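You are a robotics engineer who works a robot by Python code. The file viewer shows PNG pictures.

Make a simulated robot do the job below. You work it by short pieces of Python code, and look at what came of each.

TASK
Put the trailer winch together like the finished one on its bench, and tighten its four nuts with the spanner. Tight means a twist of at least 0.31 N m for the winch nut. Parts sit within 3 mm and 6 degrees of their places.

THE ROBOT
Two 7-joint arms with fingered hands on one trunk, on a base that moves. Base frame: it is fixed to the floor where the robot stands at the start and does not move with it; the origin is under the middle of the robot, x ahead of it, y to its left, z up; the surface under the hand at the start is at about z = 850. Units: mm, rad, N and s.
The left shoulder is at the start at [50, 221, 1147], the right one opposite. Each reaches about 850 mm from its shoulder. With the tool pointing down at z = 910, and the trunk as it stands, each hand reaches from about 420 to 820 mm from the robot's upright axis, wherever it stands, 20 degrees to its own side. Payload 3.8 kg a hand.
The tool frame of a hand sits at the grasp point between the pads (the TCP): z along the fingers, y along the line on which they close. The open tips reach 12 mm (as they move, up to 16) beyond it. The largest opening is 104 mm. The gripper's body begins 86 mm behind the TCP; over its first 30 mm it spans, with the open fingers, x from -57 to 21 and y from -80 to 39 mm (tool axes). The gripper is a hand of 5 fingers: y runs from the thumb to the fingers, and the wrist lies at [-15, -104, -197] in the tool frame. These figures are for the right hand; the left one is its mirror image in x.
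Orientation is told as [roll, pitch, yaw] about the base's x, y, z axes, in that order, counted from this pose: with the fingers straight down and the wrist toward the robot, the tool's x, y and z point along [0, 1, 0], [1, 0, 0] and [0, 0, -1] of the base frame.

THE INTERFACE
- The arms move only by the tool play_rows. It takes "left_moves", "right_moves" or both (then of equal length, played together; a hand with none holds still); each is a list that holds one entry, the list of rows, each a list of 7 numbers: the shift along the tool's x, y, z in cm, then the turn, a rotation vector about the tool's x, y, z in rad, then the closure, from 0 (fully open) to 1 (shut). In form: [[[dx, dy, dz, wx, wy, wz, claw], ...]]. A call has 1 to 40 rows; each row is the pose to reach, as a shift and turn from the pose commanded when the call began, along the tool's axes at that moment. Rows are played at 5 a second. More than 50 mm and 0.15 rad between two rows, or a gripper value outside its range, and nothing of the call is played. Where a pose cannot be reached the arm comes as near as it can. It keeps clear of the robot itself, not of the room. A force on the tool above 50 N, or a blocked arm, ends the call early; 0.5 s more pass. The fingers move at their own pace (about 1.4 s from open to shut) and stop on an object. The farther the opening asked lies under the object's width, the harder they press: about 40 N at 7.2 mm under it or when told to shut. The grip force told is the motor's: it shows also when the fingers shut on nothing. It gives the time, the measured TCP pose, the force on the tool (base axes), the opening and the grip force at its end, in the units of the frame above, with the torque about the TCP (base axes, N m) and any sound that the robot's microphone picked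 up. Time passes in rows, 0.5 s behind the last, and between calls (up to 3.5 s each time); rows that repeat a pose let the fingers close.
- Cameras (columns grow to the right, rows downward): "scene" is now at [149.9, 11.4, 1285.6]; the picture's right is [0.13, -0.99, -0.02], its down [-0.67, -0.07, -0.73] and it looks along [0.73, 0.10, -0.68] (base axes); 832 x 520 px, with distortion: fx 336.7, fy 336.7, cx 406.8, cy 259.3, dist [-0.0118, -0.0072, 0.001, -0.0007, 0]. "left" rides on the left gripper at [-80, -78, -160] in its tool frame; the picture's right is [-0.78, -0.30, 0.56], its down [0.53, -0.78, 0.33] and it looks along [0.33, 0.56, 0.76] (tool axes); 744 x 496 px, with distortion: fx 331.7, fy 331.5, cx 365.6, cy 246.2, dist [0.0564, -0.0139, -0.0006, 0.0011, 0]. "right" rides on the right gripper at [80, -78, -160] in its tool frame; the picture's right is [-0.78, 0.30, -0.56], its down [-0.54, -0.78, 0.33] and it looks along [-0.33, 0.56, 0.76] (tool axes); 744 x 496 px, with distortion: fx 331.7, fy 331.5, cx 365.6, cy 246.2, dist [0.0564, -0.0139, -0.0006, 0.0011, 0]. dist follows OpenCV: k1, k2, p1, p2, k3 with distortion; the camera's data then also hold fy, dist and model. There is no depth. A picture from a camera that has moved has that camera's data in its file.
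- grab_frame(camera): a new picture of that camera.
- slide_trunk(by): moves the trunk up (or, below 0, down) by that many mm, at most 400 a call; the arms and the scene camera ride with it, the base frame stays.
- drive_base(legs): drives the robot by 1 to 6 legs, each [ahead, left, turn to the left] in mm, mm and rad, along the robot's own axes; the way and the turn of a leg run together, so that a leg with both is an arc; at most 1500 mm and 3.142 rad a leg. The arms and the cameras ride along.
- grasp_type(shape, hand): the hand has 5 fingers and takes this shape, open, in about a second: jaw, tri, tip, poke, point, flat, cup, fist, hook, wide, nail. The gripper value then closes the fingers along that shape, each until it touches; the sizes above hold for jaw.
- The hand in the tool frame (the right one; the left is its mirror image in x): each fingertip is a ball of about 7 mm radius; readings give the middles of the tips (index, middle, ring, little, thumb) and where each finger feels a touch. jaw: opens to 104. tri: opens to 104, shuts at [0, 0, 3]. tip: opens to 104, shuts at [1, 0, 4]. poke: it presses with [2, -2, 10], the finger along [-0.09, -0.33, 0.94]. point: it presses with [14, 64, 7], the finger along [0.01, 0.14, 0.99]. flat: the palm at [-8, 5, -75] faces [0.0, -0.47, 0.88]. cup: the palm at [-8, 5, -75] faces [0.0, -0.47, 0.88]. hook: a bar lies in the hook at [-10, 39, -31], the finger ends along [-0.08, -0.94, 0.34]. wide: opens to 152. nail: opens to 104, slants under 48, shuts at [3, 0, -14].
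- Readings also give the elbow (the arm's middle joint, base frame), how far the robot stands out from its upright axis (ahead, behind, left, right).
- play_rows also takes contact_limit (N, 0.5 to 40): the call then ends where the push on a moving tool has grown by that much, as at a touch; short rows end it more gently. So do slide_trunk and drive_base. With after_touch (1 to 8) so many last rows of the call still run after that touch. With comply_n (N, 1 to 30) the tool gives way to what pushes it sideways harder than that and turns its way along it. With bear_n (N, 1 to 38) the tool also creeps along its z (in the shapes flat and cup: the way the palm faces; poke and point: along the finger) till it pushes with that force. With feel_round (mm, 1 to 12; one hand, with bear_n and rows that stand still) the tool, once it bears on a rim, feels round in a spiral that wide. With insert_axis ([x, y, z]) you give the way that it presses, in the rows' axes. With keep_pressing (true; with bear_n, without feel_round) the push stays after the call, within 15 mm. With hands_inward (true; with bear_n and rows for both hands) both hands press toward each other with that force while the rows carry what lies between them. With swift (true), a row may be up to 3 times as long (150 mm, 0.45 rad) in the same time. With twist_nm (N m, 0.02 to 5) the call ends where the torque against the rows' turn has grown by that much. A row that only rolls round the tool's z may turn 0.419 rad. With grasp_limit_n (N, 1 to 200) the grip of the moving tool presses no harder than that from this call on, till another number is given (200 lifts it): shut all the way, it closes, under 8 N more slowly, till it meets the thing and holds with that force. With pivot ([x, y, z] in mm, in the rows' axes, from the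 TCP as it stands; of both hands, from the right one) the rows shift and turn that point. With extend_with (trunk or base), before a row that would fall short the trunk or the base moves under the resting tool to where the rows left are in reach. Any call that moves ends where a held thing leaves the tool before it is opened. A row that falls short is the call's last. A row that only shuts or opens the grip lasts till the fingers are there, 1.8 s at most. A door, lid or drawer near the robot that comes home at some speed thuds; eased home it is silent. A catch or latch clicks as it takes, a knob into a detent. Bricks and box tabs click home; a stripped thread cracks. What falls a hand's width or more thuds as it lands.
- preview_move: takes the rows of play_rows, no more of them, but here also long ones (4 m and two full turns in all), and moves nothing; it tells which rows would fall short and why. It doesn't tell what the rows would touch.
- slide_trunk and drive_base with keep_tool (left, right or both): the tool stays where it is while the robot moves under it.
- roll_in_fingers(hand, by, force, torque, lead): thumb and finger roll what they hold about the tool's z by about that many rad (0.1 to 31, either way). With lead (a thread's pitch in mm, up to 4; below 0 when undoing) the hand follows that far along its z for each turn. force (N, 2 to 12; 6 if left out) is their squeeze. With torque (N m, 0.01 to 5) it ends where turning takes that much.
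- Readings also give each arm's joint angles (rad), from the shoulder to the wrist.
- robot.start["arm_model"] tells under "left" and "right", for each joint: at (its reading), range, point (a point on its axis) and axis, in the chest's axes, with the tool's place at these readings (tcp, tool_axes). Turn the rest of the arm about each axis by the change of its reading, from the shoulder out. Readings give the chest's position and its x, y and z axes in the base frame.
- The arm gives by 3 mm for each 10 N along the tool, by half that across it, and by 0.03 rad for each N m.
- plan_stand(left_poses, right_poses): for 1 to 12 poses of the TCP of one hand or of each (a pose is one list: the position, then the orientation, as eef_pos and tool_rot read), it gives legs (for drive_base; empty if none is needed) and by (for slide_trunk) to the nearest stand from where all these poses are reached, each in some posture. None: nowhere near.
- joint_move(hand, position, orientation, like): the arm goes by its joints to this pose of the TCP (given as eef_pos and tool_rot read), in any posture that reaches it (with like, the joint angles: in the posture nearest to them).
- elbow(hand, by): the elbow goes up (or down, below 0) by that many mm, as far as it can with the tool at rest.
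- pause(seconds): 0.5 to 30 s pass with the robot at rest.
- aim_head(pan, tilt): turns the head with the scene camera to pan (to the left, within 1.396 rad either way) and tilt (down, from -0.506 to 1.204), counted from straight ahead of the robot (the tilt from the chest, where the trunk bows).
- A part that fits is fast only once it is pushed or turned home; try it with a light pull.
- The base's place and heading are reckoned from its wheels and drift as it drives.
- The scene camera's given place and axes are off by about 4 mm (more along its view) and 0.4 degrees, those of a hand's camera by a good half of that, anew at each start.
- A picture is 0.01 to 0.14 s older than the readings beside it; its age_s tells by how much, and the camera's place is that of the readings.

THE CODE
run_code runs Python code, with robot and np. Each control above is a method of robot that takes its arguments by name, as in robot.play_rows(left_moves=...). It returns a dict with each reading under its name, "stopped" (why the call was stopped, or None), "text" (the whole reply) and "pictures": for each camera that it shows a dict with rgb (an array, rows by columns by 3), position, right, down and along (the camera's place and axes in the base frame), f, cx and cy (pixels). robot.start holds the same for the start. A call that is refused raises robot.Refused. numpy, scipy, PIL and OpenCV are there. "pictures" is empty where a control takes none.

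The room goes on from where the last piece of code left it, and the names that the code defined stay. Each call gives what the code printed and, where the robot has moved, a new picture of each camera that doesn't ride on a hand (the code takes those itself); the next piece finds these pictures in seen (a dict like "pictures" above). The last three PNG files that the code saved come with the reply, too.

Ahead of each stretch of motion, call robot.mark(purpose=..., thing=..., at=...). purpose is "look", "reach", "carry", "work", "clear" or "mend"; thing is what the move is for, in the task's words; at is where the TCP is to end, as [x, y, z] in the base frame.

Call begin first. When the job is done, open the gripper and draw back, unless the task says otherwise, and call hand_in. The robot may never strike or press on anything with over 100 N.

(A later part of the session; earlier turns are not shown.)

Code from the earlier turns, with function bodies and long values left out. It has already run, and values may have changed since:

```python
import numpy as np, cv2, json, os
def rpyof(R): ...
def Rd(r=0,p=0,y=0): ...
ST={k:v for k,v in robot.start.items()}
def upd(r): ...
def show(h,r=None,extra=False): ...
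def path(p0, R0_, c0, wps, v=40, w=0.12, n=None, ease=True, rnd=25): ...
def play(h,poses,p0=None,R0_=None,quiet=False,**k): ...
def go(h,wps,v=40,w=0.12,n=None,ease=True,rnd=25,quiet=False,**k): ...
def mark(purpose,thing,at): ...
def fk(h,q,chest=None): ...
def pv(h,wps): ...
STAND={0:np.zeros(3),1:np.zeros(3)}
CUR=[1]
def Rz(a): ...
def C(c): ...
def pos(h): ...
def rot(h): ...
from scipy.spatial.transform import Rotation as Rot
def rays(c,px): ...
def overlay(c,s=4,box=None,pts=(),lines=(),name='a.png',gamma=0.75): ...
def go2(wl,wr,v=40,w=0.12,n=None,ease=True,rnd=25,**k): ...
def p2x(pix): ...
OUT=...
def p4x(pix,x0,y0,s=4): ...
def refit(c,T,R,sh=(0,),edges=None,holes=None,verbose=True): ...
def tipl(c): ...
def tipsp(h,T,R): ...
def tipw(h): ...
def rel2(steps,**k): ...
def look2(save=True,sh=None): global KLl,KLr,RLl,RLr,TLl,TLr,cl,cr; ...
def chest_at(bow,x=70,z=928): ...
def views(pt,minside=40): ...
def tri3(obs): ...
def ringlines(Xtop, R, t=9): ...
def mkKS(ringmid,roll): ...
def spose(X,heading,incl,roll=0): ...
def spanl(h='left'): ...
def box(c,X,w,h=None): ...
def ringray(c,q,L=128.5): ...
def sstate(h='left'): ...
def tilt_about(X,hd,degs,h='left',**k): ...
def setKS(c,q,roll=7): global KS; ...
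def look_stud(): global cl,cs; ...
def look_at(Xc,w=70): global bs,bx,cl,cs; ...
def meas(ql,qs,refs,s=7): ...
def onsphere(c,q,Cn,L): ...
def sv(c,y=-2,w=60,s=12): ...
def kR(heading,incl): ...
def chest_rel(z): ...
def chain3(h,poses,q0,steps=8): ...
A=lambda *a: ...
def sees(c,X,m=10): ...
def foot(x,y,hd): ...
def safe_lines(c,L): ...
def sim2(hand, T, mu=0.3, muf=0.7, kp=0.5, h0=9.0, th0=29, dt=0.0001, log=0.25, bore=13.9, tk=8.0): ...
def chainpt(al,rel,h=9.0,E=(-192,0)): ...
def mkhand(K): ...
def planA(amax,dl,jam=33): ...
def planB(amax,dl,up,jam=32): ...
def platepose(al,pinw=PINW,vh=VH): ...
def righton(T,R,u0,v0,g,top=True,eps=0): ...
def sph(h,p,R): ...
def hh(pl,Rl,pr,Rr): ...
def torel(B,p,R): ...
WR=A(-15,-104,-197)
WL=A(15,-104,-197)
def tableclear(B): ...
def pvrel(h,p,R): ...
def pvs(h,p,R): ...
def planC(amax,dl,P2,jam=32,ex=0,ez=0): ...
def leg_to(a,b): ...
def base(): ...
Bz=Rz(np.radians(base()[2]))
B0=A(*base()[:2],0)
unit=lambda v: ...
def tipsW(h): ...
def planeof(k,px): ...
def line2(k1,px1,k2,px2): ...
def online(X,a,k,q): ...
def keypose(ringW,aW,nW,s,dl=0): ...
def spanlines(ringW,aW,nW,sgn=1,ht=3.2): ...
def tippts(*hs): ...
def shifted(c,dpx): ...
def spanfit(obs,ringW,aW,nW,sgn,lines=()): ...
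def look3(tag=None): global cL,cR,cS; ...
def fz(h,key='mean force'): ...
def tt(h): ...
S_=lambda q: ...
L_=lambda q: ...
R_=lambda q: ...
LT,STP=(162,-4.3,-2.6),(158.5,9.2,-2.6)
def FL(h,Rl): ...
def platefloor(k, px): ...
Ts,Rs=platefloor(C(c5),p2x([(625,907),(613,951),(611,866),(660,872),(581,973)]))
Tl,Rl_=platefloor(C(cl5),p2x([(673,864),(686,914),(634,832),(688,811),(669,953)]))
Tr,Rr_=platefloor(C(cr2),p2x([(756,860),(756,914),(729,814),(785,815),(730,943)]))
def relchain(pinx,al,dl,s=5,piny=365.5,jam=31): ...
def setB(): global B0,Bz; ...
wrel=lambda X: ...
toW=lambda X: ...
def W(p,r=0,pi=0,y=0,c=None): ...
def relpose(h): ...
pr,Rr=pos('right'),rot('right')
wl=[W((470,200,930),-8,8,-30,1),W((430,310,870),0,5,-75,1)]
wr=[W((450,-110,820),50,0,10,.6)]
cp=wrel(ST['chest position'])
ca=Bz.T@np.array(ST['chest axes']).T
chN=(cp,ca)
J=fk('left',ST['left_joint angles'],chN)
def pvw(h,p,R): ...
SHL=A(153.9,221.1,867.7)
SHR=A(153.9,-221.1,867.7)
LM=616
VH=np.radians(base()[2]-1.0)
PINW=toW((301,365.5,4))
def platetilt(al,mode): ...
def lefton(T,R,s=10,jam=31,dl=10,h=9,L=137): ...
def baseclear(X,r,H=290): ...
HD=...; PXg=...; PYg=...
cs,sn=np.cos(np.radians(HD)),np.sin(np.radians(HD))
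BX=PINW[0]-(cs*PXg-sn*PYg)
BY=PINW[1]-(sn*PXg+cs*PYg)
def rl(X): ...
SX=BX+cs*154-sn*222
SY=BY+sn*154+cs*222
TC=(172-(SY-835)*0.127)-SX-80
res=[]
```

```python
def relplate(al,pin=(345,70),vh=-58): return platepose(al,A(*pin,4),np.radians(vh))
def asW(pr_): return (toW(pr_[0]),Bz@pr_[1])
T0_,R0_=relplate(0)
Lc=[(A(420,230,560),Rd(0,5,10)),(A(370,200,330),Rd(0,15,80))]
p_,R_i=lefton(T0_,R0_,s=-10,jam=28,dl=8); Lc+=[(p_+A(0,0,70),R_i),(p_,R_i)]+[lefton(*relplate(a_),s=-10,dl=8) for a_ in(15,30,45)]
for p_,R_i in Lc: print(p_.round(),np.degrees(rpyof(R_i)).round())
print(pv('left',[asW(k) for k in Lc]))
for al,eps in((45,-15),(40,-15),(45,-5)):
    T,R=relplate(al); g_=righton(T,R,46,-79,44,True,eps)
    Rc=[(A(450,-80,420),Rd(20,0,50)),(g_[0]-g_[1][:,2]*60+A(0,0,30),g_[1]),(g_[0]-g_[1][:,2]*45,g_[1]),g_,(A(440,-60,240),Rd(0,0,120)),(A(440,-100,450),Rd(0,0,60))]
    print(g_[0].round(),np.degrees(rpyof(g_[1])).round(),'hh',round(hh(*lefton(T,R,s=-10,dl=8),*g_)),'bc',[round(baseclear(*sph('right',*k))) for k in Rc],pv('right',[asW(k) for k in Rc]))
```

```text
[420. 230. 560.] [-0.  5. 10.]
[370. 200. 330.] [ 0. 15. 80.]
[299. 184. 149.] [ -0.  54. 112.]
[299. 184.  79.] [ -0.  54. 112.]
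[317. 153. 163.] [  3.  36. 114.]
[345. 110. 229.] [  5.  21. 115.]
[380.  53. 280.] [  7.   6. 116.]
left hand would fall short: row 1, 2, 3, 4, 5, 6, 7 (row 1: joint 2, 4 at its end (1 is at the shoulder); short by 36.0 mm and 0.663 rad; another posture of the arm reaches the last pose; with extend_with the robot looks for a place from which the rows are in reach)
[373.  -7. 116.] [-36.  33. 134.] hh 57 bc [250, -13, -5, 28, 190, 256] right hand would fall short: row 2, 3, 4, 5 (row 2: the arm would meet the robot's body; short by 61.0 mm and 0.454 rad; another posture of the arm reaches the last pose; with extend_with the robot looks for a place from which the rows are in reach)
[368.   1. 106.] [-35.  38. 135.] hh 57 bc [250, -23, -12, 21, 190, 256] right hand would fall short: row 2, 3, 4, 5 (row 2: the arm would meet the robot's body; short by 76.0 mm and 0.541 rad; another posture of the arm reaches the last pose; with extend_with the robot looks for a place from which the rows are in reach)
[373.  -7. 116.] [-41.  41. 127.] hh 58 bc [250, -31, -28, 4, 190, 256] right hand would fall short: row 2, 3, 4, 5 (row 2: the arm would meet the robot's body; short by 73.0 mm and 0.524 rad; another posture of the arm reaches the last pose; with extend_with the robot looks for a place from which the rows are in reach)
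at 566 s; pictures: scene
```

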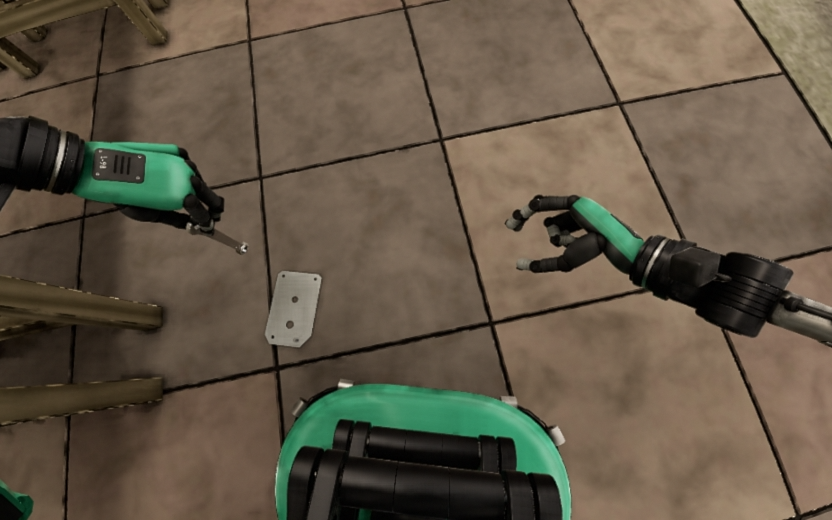

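```python
def short(t): return t.split('\n')[0].replace('; with extend_with the robot looks for a place from which the rows are in reach','').replace('hand would fall short','')
HL=(A(430,90,420),Rd(-15,8,0)); HRp=(A(420,50,335),Rd(62,5,0))
print(short(pv('left',[asW((A(430,260,440),Rd(0,5,-50))),asW(HL)])), short(pv('right',[asW(HRp)])))
for pin,vh in(((345,70),-58),((375,60),-58),((385,40),-65),((385,70),-65),((400,40),-70),((370,70),-45)):
    T0_,R0_=relplate(0,pin,vh); p_,R_i=lefton(T0_,R0_,s=-10,jam=27,dl=8)
    Lc=[(A(430,260,440),Rd(0,5,-50)),HL,(A(380,180,300),Rd(0,15,80)),(p_+A(0,0,70),R_i),(p_,R_i)]+[lefton(*relplate(a_,pin,vh),s=-10,dl=8) for a_ in(15,30,45)]
    print(pin,vh,'L',p_.round(),short(pv('left',[asW(k) for k in Lc])))
    for al,eps,g in((45,-15,42),(45,-25,35)):
        T,R=relplate(al,pin,vh); g_=righton(T,R,46,-79,g,True,eps); up=-R[:,1]*0.75+R[:,0]*0.66
        Rc=[HRp,(A(430,-60,330),Rd(-10,15,90)),(g_[0]+up*40+A(0,0,40),g_[1]),(g_[0]+up*40,g_[1]),g_,(A(440,-60,240),Rd(0,0,120)),(A(440,-100,450),Rd(0,0,60))]
        print('    R',al,eps,g_[0].round(),short(pv('right',[asW(k) for k in Rc])))
```

```text
every row is in reach every row is in reach
(345, 70) -58 L [298. 185.  77.] left : row 4, 5, 6, 7, 8 (row 4: the arm would meet the robot's body; short by 59.0 mm and 1.92 rad; another posture of the arm reaches the last pose)
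    R 45 -15 [373.  -7. 116.] right : row 3, 4, 5, 6 (row 3: the arm would meet the robot's body; short by 60.0 mm and 0.349 rad; another posture of the arm reaches the last pose)
    R 45 -25 [374.  -7. 117.] right : row 3, 4, 5 (row 3: the arm would meet the robot's body; short by 49.0 mm and 0.262 rad; another posture of the arm reaches the last pose)
(375, 60) -58 L [328. 175.  77.] every row is in reach
    R 45 -15 [403. -17. 116.] right : row 3, 4 (row 3: the arm would meet the robot's body; short by 28.0 mm and 0.175 rad; another posture of the arm reaches the last pose)
    R 45 -25 [404. -17. 117.] right : row 3, 4 (row 3: the arm would meet the robot's body; short by 8.0 mm and 0.035 rad; another posture of the arm reaches the last pose)
(385, 40) -65 L [353. 160.  77.] left : row 8 (row 8: joint 7 at its end (1 is at the shoulder); short by 27.0 mm and 0.087 rad; another posture of the arm reaches the last pose)
    R 45 -15 [403. -40. 116.] right : row 3, 4 (row 3: the arm would meet the robot's body; short by 22.0 mm and 0.122 rad; another posture of the arm reaches the last pose)
    R 45 -25 [404. -40. 117.] right : row 4 (row 4: the arm would meet the robot's body; short by 21.0 mm and 0.0 rad; another posture of the arm reaches the last pose)
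(385, 70) -65 L [353. 190.  77.] left : row 6, 8 (row 6: the arm is stretched; short by 69.0 mm and 4.765 rad; another posture of the arm reaches the last pose)
    R 45 -15 [403. -10. 116.] right : row 3, 4 (row 3: the arm would meet the robot's body; short by 25.0 mm and 0.14 rad; another posture of the arm reaches the last pose)
    R 45 -25 [404. -10. 117.] right : row 3, 4 (row 3: the arm would meet the robot's body; short by 5.0 mm and 0.017 rad; another posture of the arm reaches the last pose)
(400, 40) -70 L [378. 163.  77.] left : row 5, 8 (row 5: the arm is stretched; short by 3.0 mm and 0.0 rad; no clear posture reaches the last pose from here; it does with the base 100.0 mm ahead and 0.0 to the left; it does with the tool turned by [-0.017, 0.262, 0.035] rad about the base axes)
    R 45 -15 [411. -41. 116.] right : row 3, 4 (row 3: the arm would meet the robot's body; short by 4.0 mm and 0.017 rad; another posture of the arm reaches the last pose)
    R 45 -25 [412. -41. 117.] every row is in reach
(370, 70) -45 L [299. 172.  77.] left : row 4, 5, 6, 7, 8 (row 4: the arm would meet the robot's body; short by 68.0 mm and 2.147 rad; another posture of the arm reaches the last pose)
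    R 45 -15 [415.   1. 116.] right : row 4 (row 4: the arm would meet the robot's body; short by 28.0 mm and 0.0 rad; another posture of the arm reaches the last pose)
    R 45 -25 [415.   1. 117.] every row is in reach
at 566 s; pictures: scene
```

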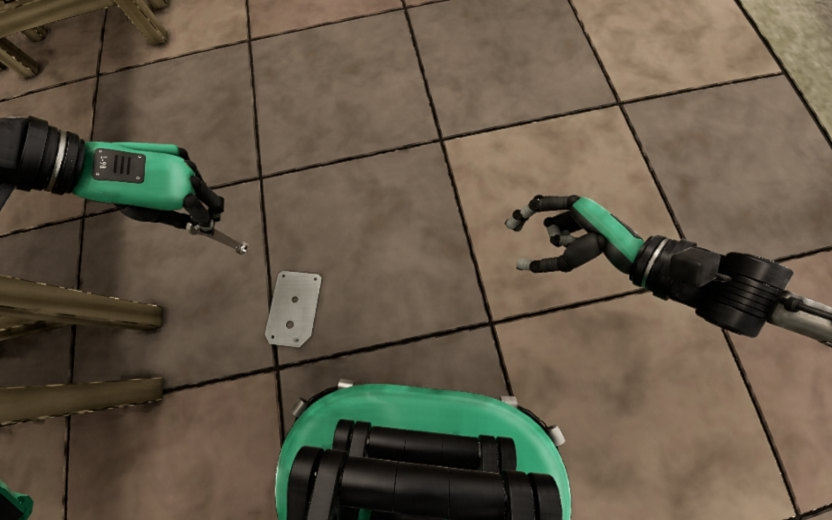

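```python
def chk(pin,vh,al=42,eps=-25,g=35,s=-10,dl=8):
    T0_,R0_=relplate(0,pin,vh); p_,R_i=lefton(T0_,R0_,s=s,jam=26,dl=dl)
    Lc=[(A(430,260,440),Rd(0,5,-50)),HL,(A(390,180,300),Rd(0,15,80)),(p_+A(0,0,50),R_i),(p_,R_i)]+[lefton(*relplate(a_,pin,vh),s=s,dl=dl) for a_ in(12,25,al)]
    tl=short(pv('left',[asW(k) for k in Lc]))
    T,R=relplate(al,pin,vh); g_=righton(T,R,46,-79,g,True,eps); up=-R[:,1]*0.75+R[:,0]*0.66
    Rc=[HRp,(A(440,-60,330),Rd(-10,15,90)),(g_[0]+up*40+A(0,0,40),g_[1]),(g_[0]+up*40,g_[1]),g_,(A(450,-60,240),Rd(0,0,120)),(A(450,-100,450),Rd(0,0,60))]
    tr=short(pv('right',[asW(k) for k in Rc])); return tl[:105],tr[:105]
for vh in(-50,-58):
    for pin in((380,30),(380,60),(380,90),(392,30),(392,60),(392,90),(404,30),(404,60),(404,90),(416,60)):
        print(vh,pin,*chk(pin,vh),sep=' | ')
```

```text
-50 | (380, 30) | left : row 4, 5, 6, 7, 8 (row 4: the arm would meet the robot's body; short by 72.0 mm and 2.042 rad; ano | every row is in reach
-50 | (380, 60) | left : row 4, 5, 6, 7 (row 4: the arm would meet the robot's body; short by 50.0 mm and 1.449 rad; anothe | every row is in reach
-50 | (380, 90) | every row is in reach | every row is in reach
-50 | (392, 30) | left : row 4, 5, 6, 7 (row 4: the arm would meet the robot's body; short by 57.0 mm and 1.623 rad; anothe | every row is in reach
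-50 | (392, 60) | every row is in reach | every row is in reach
-50 | (392, 90) | every row is in reach | every row is in reach
-50 | (404, 30) | left : row 4, 5, 6 (row 4: the arm would meet the robot's body; short by 36.0 mm and 1.065 rad; another p | every row is in reach
-50 | (404, 60) | every row is in reach | every row is in reach
-50 | (404, 90) | every row is in reach | right : row 5 (row 5: the arm is stretched; short by 9.0 mm and 0.0 rad; another posture of the arm reach
-50 | (416, 60) | every row is in reach | right : row 5 (row 5: the arm is stretched; short by 6.0 mm and 0.0 rad; another posture of the arm reach
-58 | (380, 30) | left : row 4, 5, 6, 7 (row 4: the arm would meet the robot's body; short by 40.0 mm and 1.187 rad; anothe | right : row 3, 4 (row 3: the arm would meet the robot's body; short by 3.0 mm and 0.017 rad; another post
-58 | (380, 60) | every row is in reach | right : row 3, 4 (row 3: the arm would meet the robot's body; short by 8.0 mm and 0.035 rad; another post
-58 | (380, 90) | every row is in reach | right : row 3, 4, 5 (row 3: the arm would meet the robot's body; short by 7.0 mm and 0.035 rad; another p
-58 | (392, 30) | every row is in reach | every row is in reach
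-58 | (392, 60) | every row is in reach | every row is in reach
-58 | (392, 90) | every row is in reach | every row is in reach
-58 | (404, 30) | every row is in reach | every row is in reach
-58 | (404, 60) | every row is in reach | every row is in reach
-58 | (404, 90) | every row is in reach | every row is in reach
-58 | (416, 60) | every row is in reach | every row is in reach
at 566 s; pictures: scene
```

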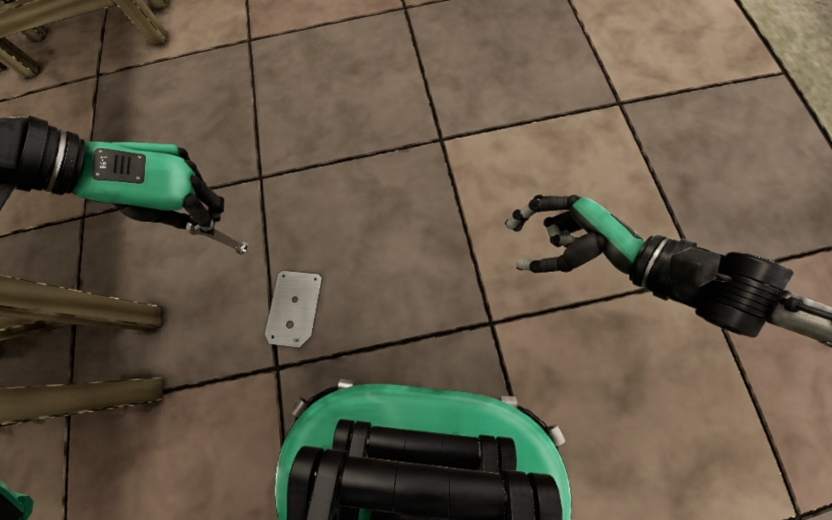

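```python
X,Xt=ringray(C(cL) if False else cL,p2x([(890,708)])[0],131); print('ring in left tool',Xt) if False else None
o,D=rays(C(cL),p2x([(890,708)])); g=pos('left')+rot('left')@A(0,0,3); b=(o-g)@D[0]; t=-b+np.sqrt(b*b-((o-g)@(o-g)-131**2)); Xt=(o+D[0]*t-pos('left'))@rot('left'); print(Xt)
aL=unit(Xt-A(0,0,3)); nL=A(-.53,.85,0); nL=unit(nL-aL*(aL@nL)); SL=np.array([np.cross(nL,aL),nL,aL]).T   # spanner frame in left tool
Sdes=Rd(-20,5,0); Rl2=Sdes@SL.T; pl2=A(440,95,420)
ring2=pl2+Rl2@Xt; a2,n2=Sdes[:,2],Sdes[:,1]
Rr2=np.array([-a2,n2,np.cross(-a2,n2)]).T; gp=ring2-a2*62-Rr2@A(0,0,2.5); pre=gp-Rr2[:,2]*42
print(np.degrees(rpyof(Rl2)).round(),np.degrees(rpyof(Rr2)).round(),gp.round())
wl=[(toW((435,250,450)),Bz@Rd(-4,5,-35),1),(toW(pl2),Bz@Rl2,1)]; wr=[(toW(pre-Rr2[:,2]*50+A(0,0,20)),Bz@Rr2,.62),(toW(pre),Bz@Rr2,.66)]
print(short(pv('left',[w[:2] for w in wl])),short(pv('right',[w[:2] for w in wr]+[(toW(gp),Bz@Rr2)])))
mark('mend','spanner',wl[-1][0])
r=go2(wl,wr,v=20,w=.085); print(tt('left'))
look3()
overlay(cL,2,name='a.png'); overlay(cR,2,name='b.png')
```

```text
[ 14.32  -7.33 133.01]
[-21.  12.  32.] [70.  5.  0.] [434.  68. 354.]
every row is in reach every row is in reach
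left t 572.1 pos [-395.5, 583.8, 417.9] rot [-20.9  11.3 -67.5] F [-0.1, -0.4, -0.7] T [-0.01, -0.04, -0.02] w 0.0 g 10.5 stopped None
   | left_touch: [[-6.6, 1.5, 1.5], -, -, -, [-1.2, -3.3, 2.0]]
   | left joints allow a turn about the tool's z of: [1.396, -0.524]
   | right joints allow a turn about the tool's z of: [3.316, -2.094]
right t 572.1 pos [-462.5, 600.7, 365.4] rot [ 70.3   5.  -98.3] F [-0.5, -0.4, 1.0] T [0.01, 0.02, -0.02] w 36.0 g 0.1 stopped None
   | left_touch: [[-6.6, 1.5, 1.5], -, -, -, [-1.2, -3.3, 2.0]]
   | left joints allow a turn about the tool's z of: [1.396, -0.524]
   | right joints allow a turn about the tool's z of: [3.316, -2.094]
[-6.6, 1.5, 1.5] None [-1.2, -3.3, 2.0]
at 572 s; pictures: scene, a.png, b.png
```

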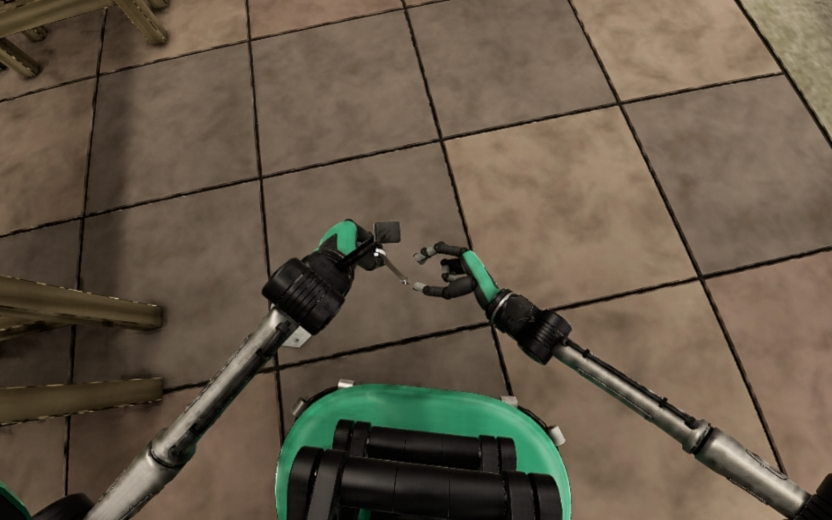

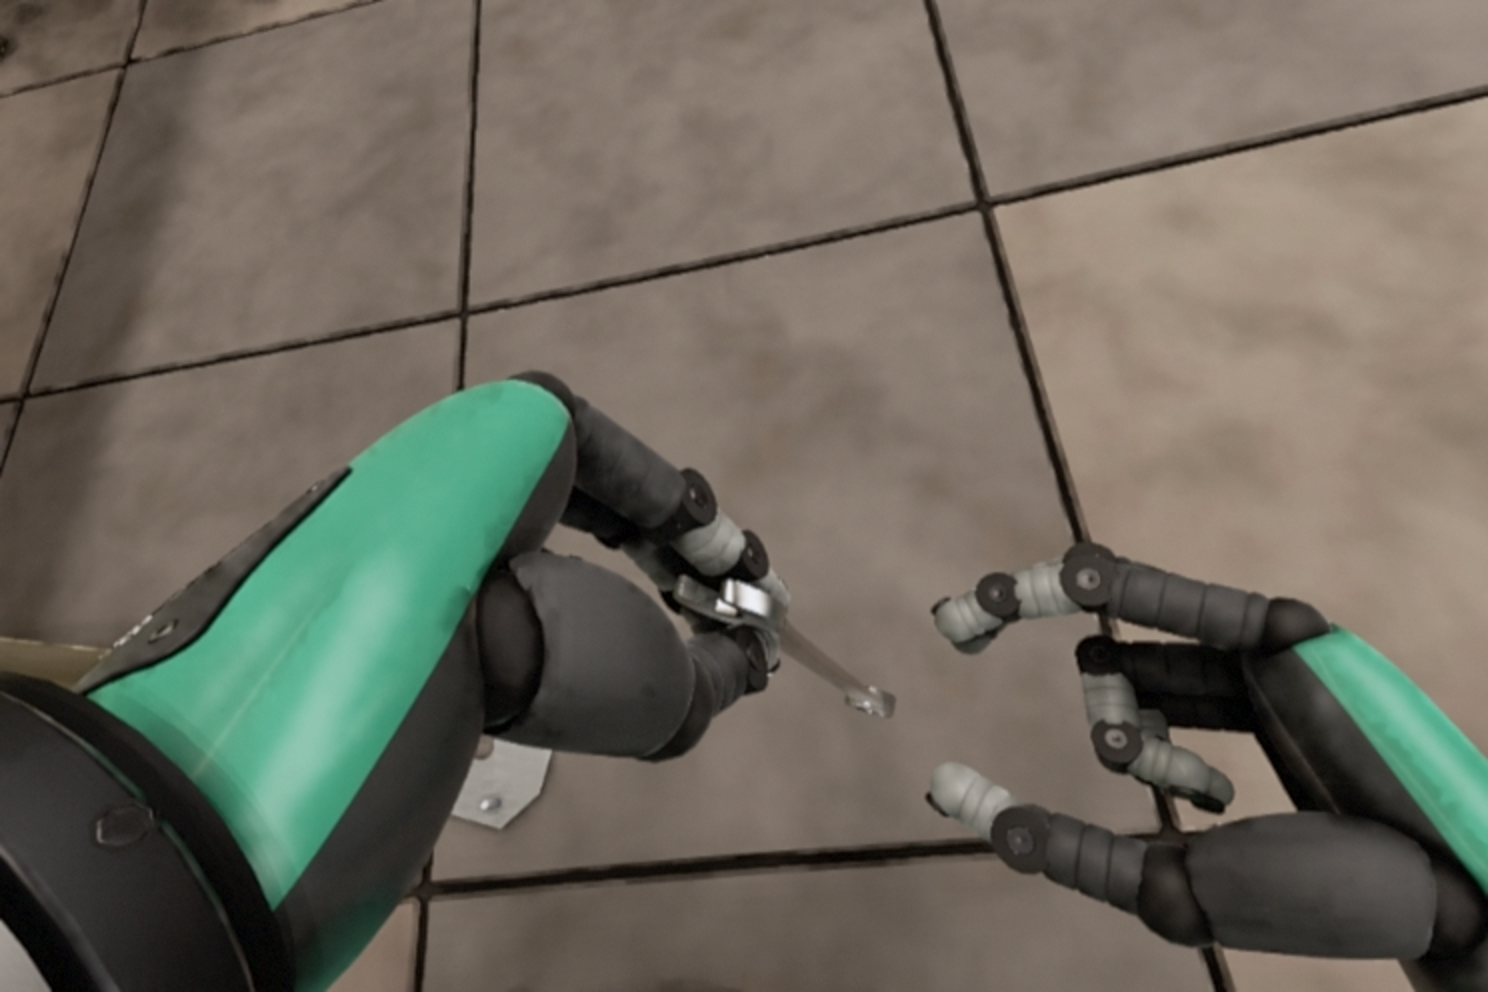

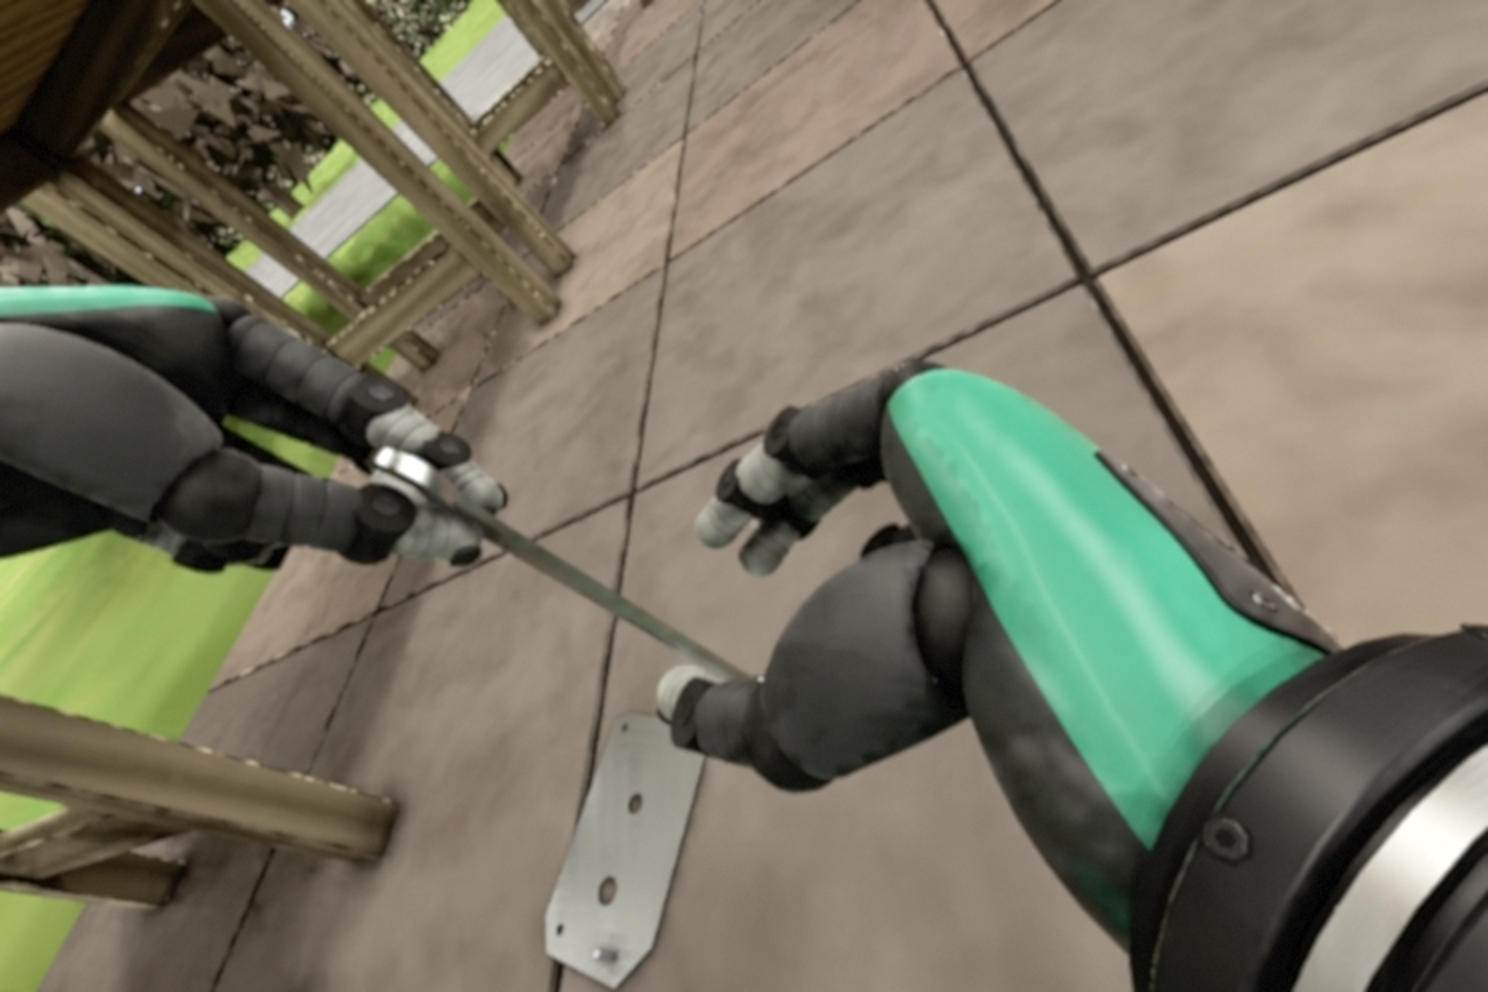

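```python
print(ST['left_fingertips'],ST['right_fingertips'])
overlay(cL,9,(325,270,510,420),pts=tippts('left','right'),name='a.png',gamma=.7)
overlay(cR,7,(170,205,410,375),pts=tippts('left','right'),name='b.png',gamma=.7)
overlay(cS,14,(360,230,450,305),pts=tippts('left','right'),name='c.png',gamma=.6)
```

```text
[[-7.4, 3.6, 4.3], [9.0, 2.0, 2.5], [24.9, -4.4, -64.5], [36.2, -4.8, -71.1], [0.2, -7.3, 1.7]] [[8.4, 25.2, 4.1], [-8.7, 25.1, 4.4], [-25.4, -6.3, -56.2], [-36.4, -9.4, -61.8], [-0.3, -25.7, 3.3]]
at 572 s; pictures: a.png, b.png, c.png
```

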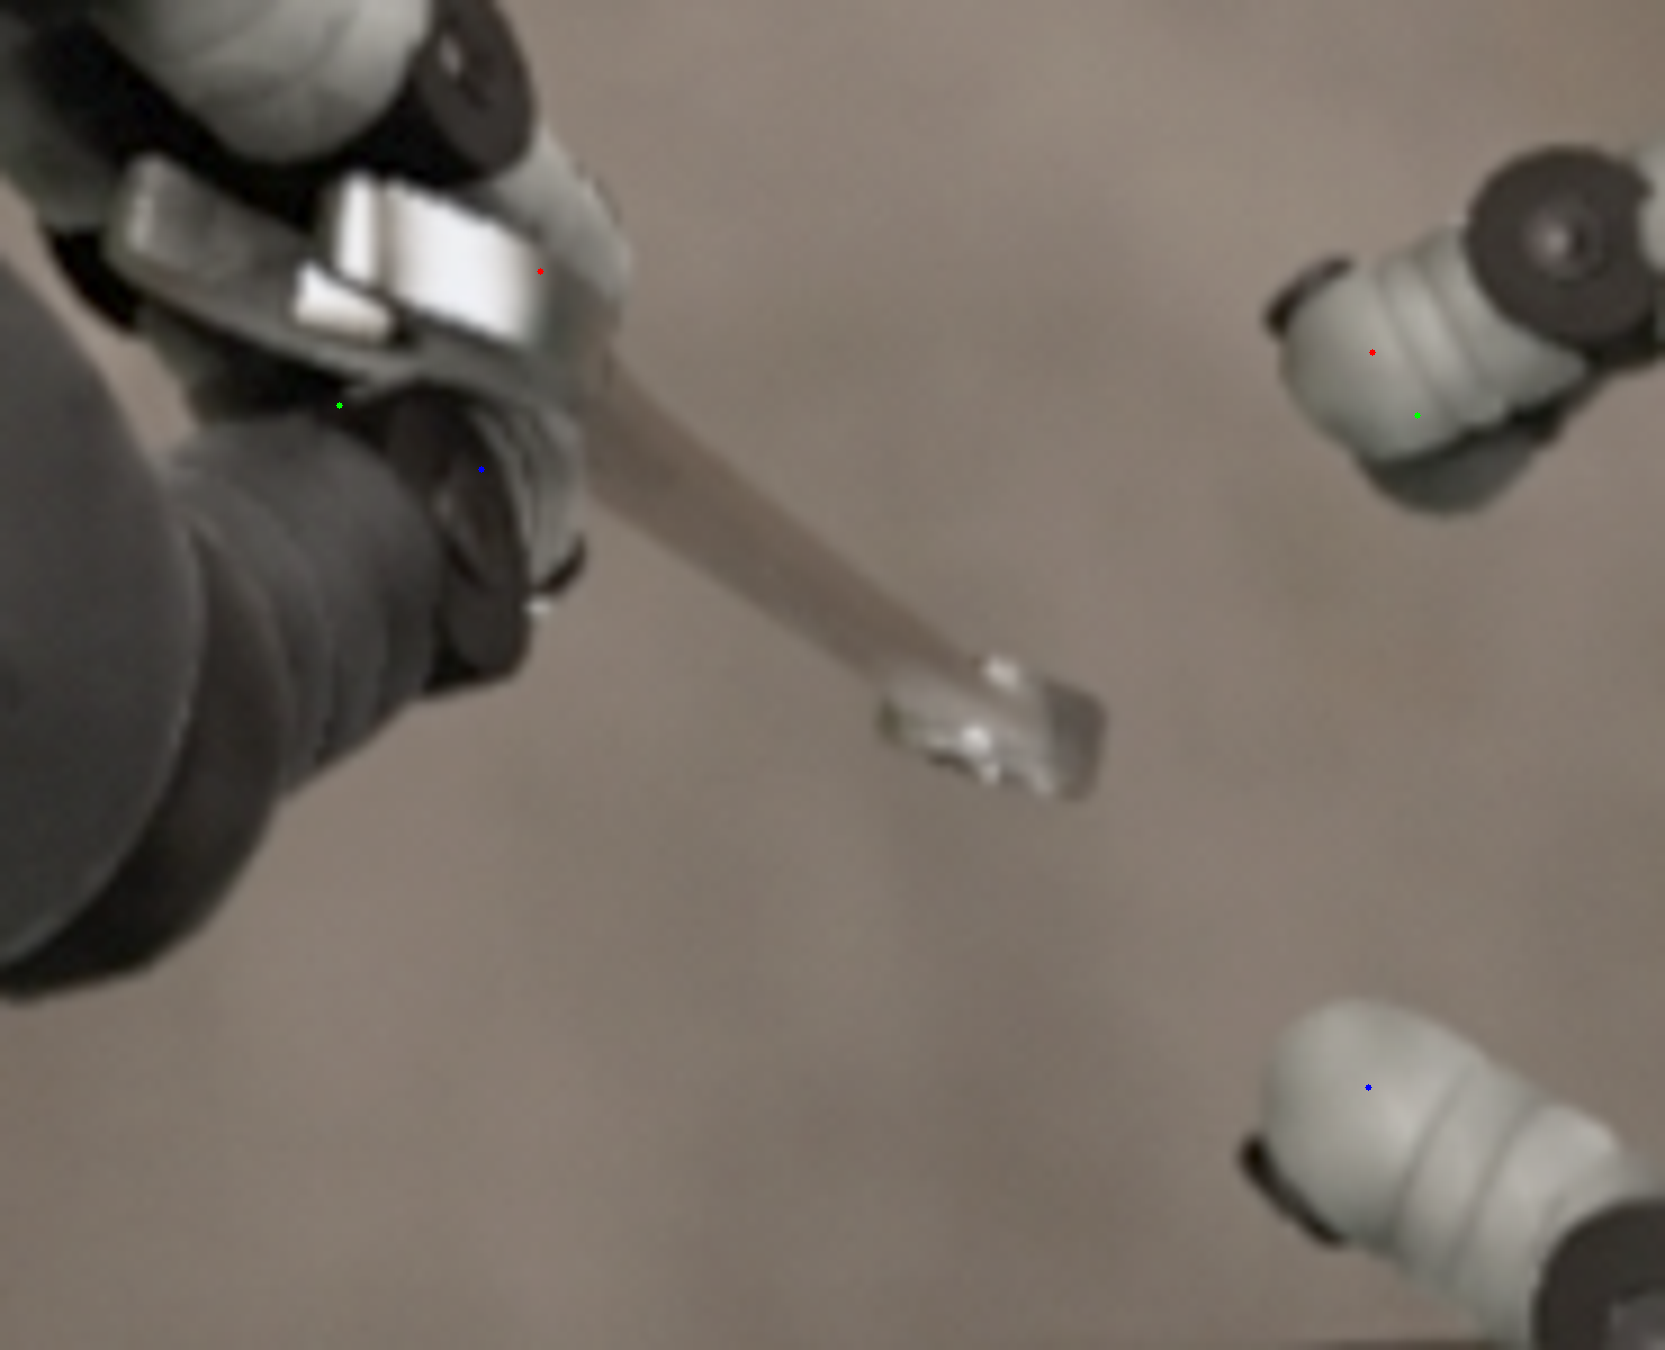

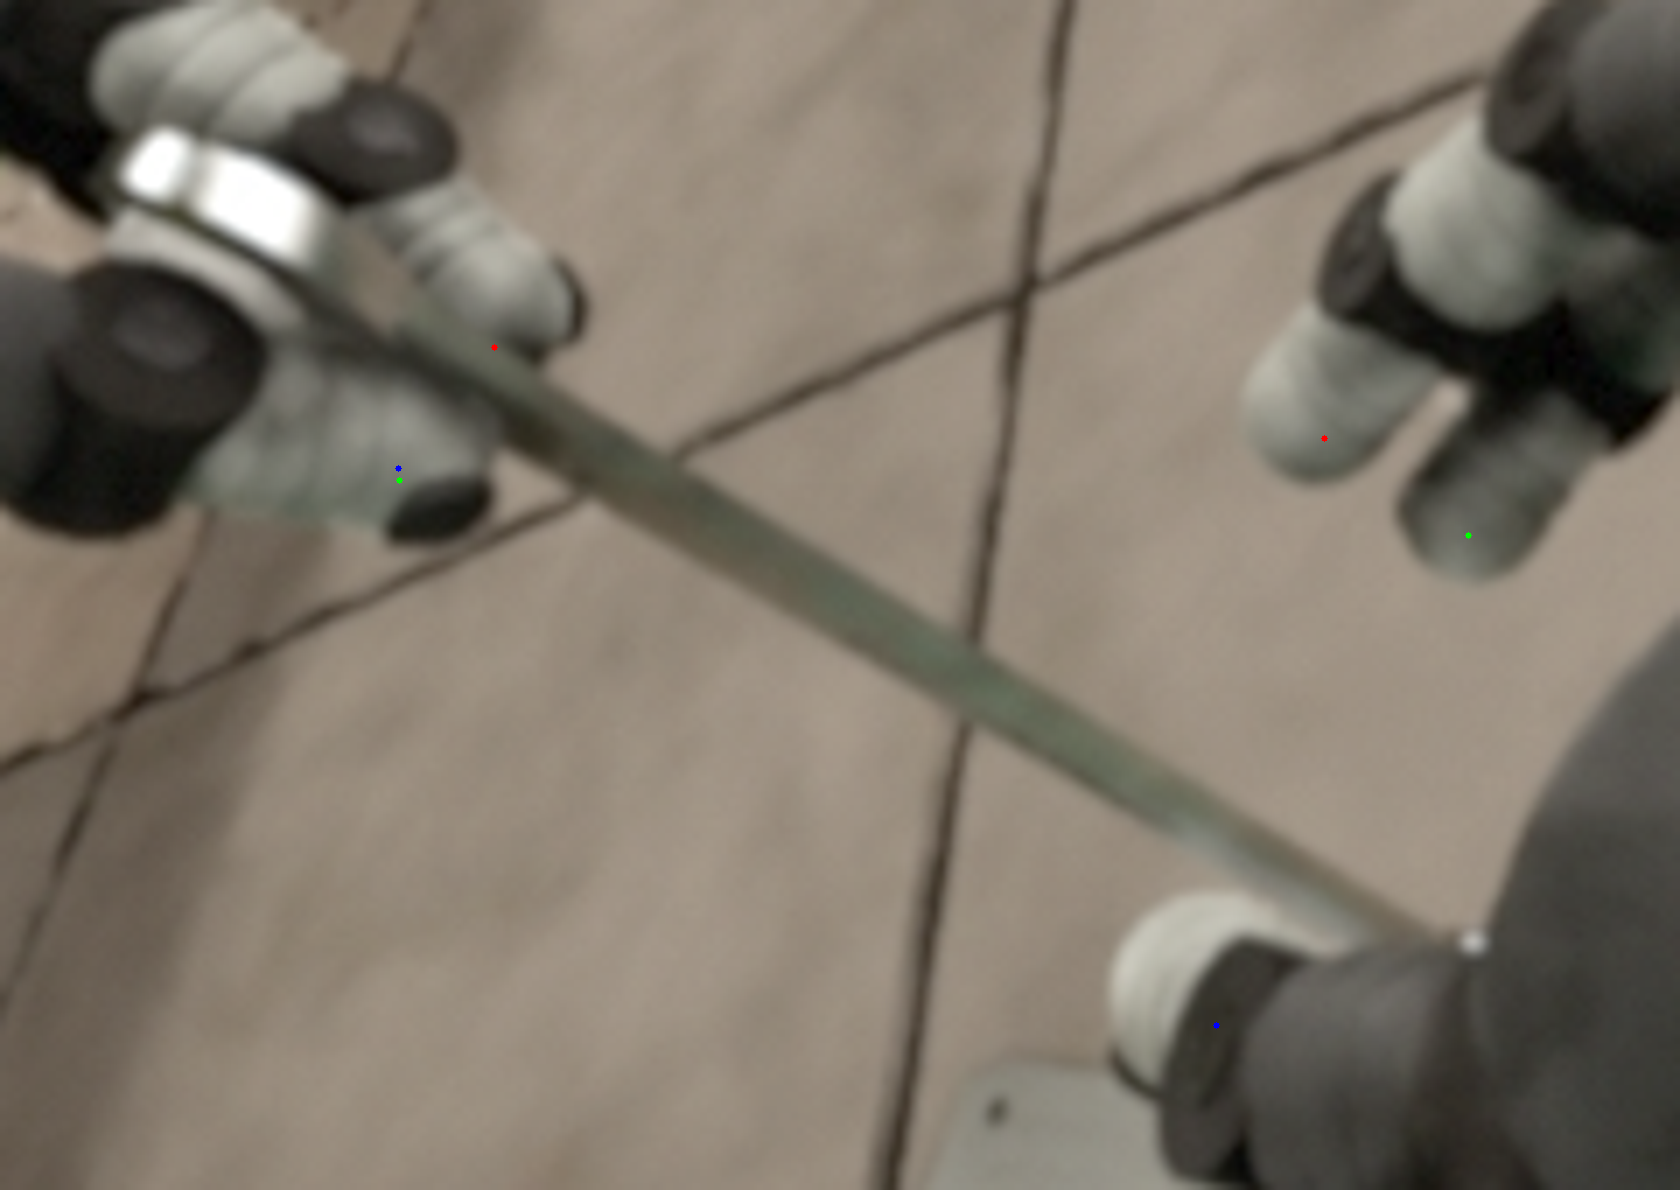

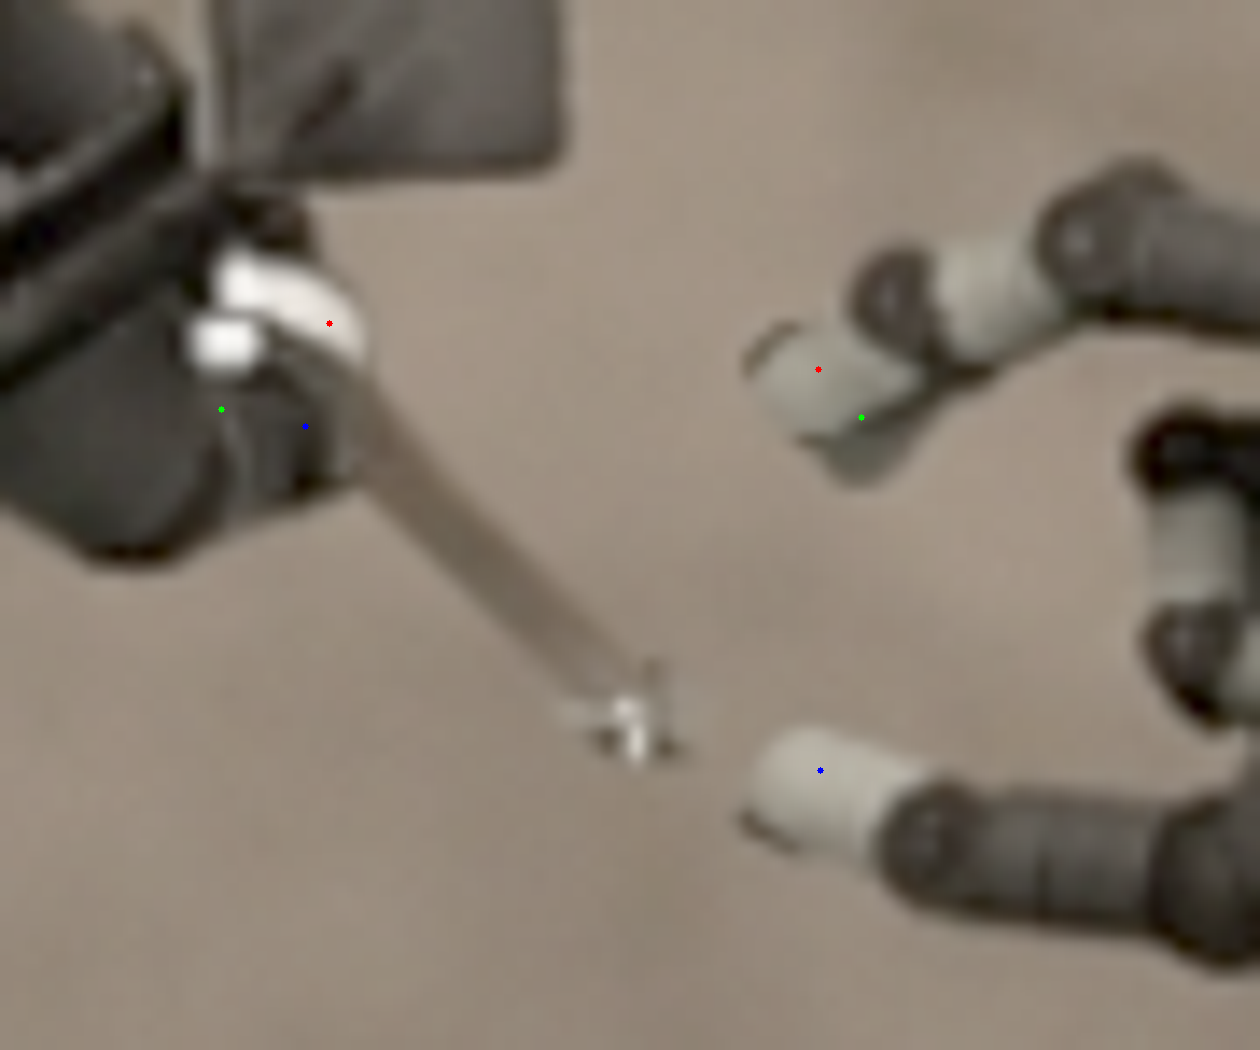

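```python
Ks,Kl,Kr=shifted(cS,(-6/14,15/14)),shifted(cL,(-4/9,10/9)),shifted(cR,(-1/7,-26/7))
S_=lambda q:p4x([q],360,230,14)[0]; L_=lambda q:p4x([q],325,270,9)[0]; R_=lambda q:p4x([q],170,205,7)[0]
obs=[(Ks,S_((218,300)),LT),(Kl,L_((335,258)),LT),(Kr,R_((112,195)),LT),(Kl,L_((115,255)),STP),(Kr,R_((105,243)),STP),(Ks,S_((198,362)),STP),(Kl,L_((993,727)),(0,0,0)),(Ks,S_((622,728)),(0,0,0))]
SP=spanfit(obs,toW(ring2),Bz@a2,Bz@n2,1,lines=[(Kr,R_((700,520))),(Kr,R_((1200,820))),(Kl,L_((750,555))),(Ks,S_((480,565)))])
pr,Rr=pos('right'),rot('right')
print('right tool s=64',(SP[0]-SP[1]*64-pr)@Rr,SP[1]@Rr,SP[2]@Rr,'left tool s=132',(SP[0]-SP[1]*132-pos('left'))@rot('left'),SP[2]@rot('left'))
nW=unit(SP[2]*2+Rr[:,1]); nW=unit(nW-SP[1]*(SP[1]@nW))
Rg=np.array([-SP[1],nW,np.cross(-SP[1],nW)]).T; gp=SP[0]-SP[1]*64-Rg@A(0,0,2.5)
print(np.degrees(rpyof(Bz.T@Rg)).round(),short(pv('right',[(gp,Rg)])),hh(pos('left'),rot('left'),gp,Rg))
mark('mend','spanner',gp)
r=go('right',[(gp-Rg[:,2]*22,Rg,.7),(gp,Rg,.76)],v=14,w=.06,rnd=8); print(tt('left'),ST['right_fingertips'])
look3()
overlay(cL,9,(325,270,510,420),pts=tippts('left','right'),name='a.png',gamma=.7)
overlay(cR,7,(210,195,450,375),pts=tippts('left','right'),name='b.png',gamma=.7)
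overlay(cS,14,(360,230,450,305),pts=tippts('left','right'),name='c.png',gamma=.6)
```

```text
res [ 1.5  3.8  1.3  0.9  0.3 -3.8  3.   2.   0.4 -0.8 -7.6 -0.6 -0.3 -0.4  0.7  1.6 -2.  -2.2 -0.2  2.7 -0.  -0.2  0.2]
right tool s=64 [ 4.31  4.42 48.69] [-1.    0.02  0.1 ] [0.03 1.   0.07] left tool s=132 [-4.35 -1.97  1.42] [-0.45  0.89  0.07]
[76.  5.  4.] every row is in reach 43.303570550084565
right t 573.6 pos [-418.5, 589.4, 352.7] rot [ 76.1   5.  -95.7] F [-0.3, -0.6, -0.5] T [0.04, 0.02, 0.01] w 25.3 g 0.0 stopped None
   | left_touch: [[-6.8, 1.1, 2.3], -, -, -, [-1.0, -3.0, 1.8]]
   | right joints allow a turn about the tool's z of: [3.142, -1.047]
[-6.8, 1.1, 2.3] None [-1.0, -3.0, 1.8] [[9.2, 18.6, 4.5], [-9.5, 18.9, 3.8], [-25.0, -7.2, -54.4], [-36.2, -8.4, -61.9], [-0.2, -19.7, 3.1]]
at 574 s; pictures: scene, a.png, b.png, c.png
```

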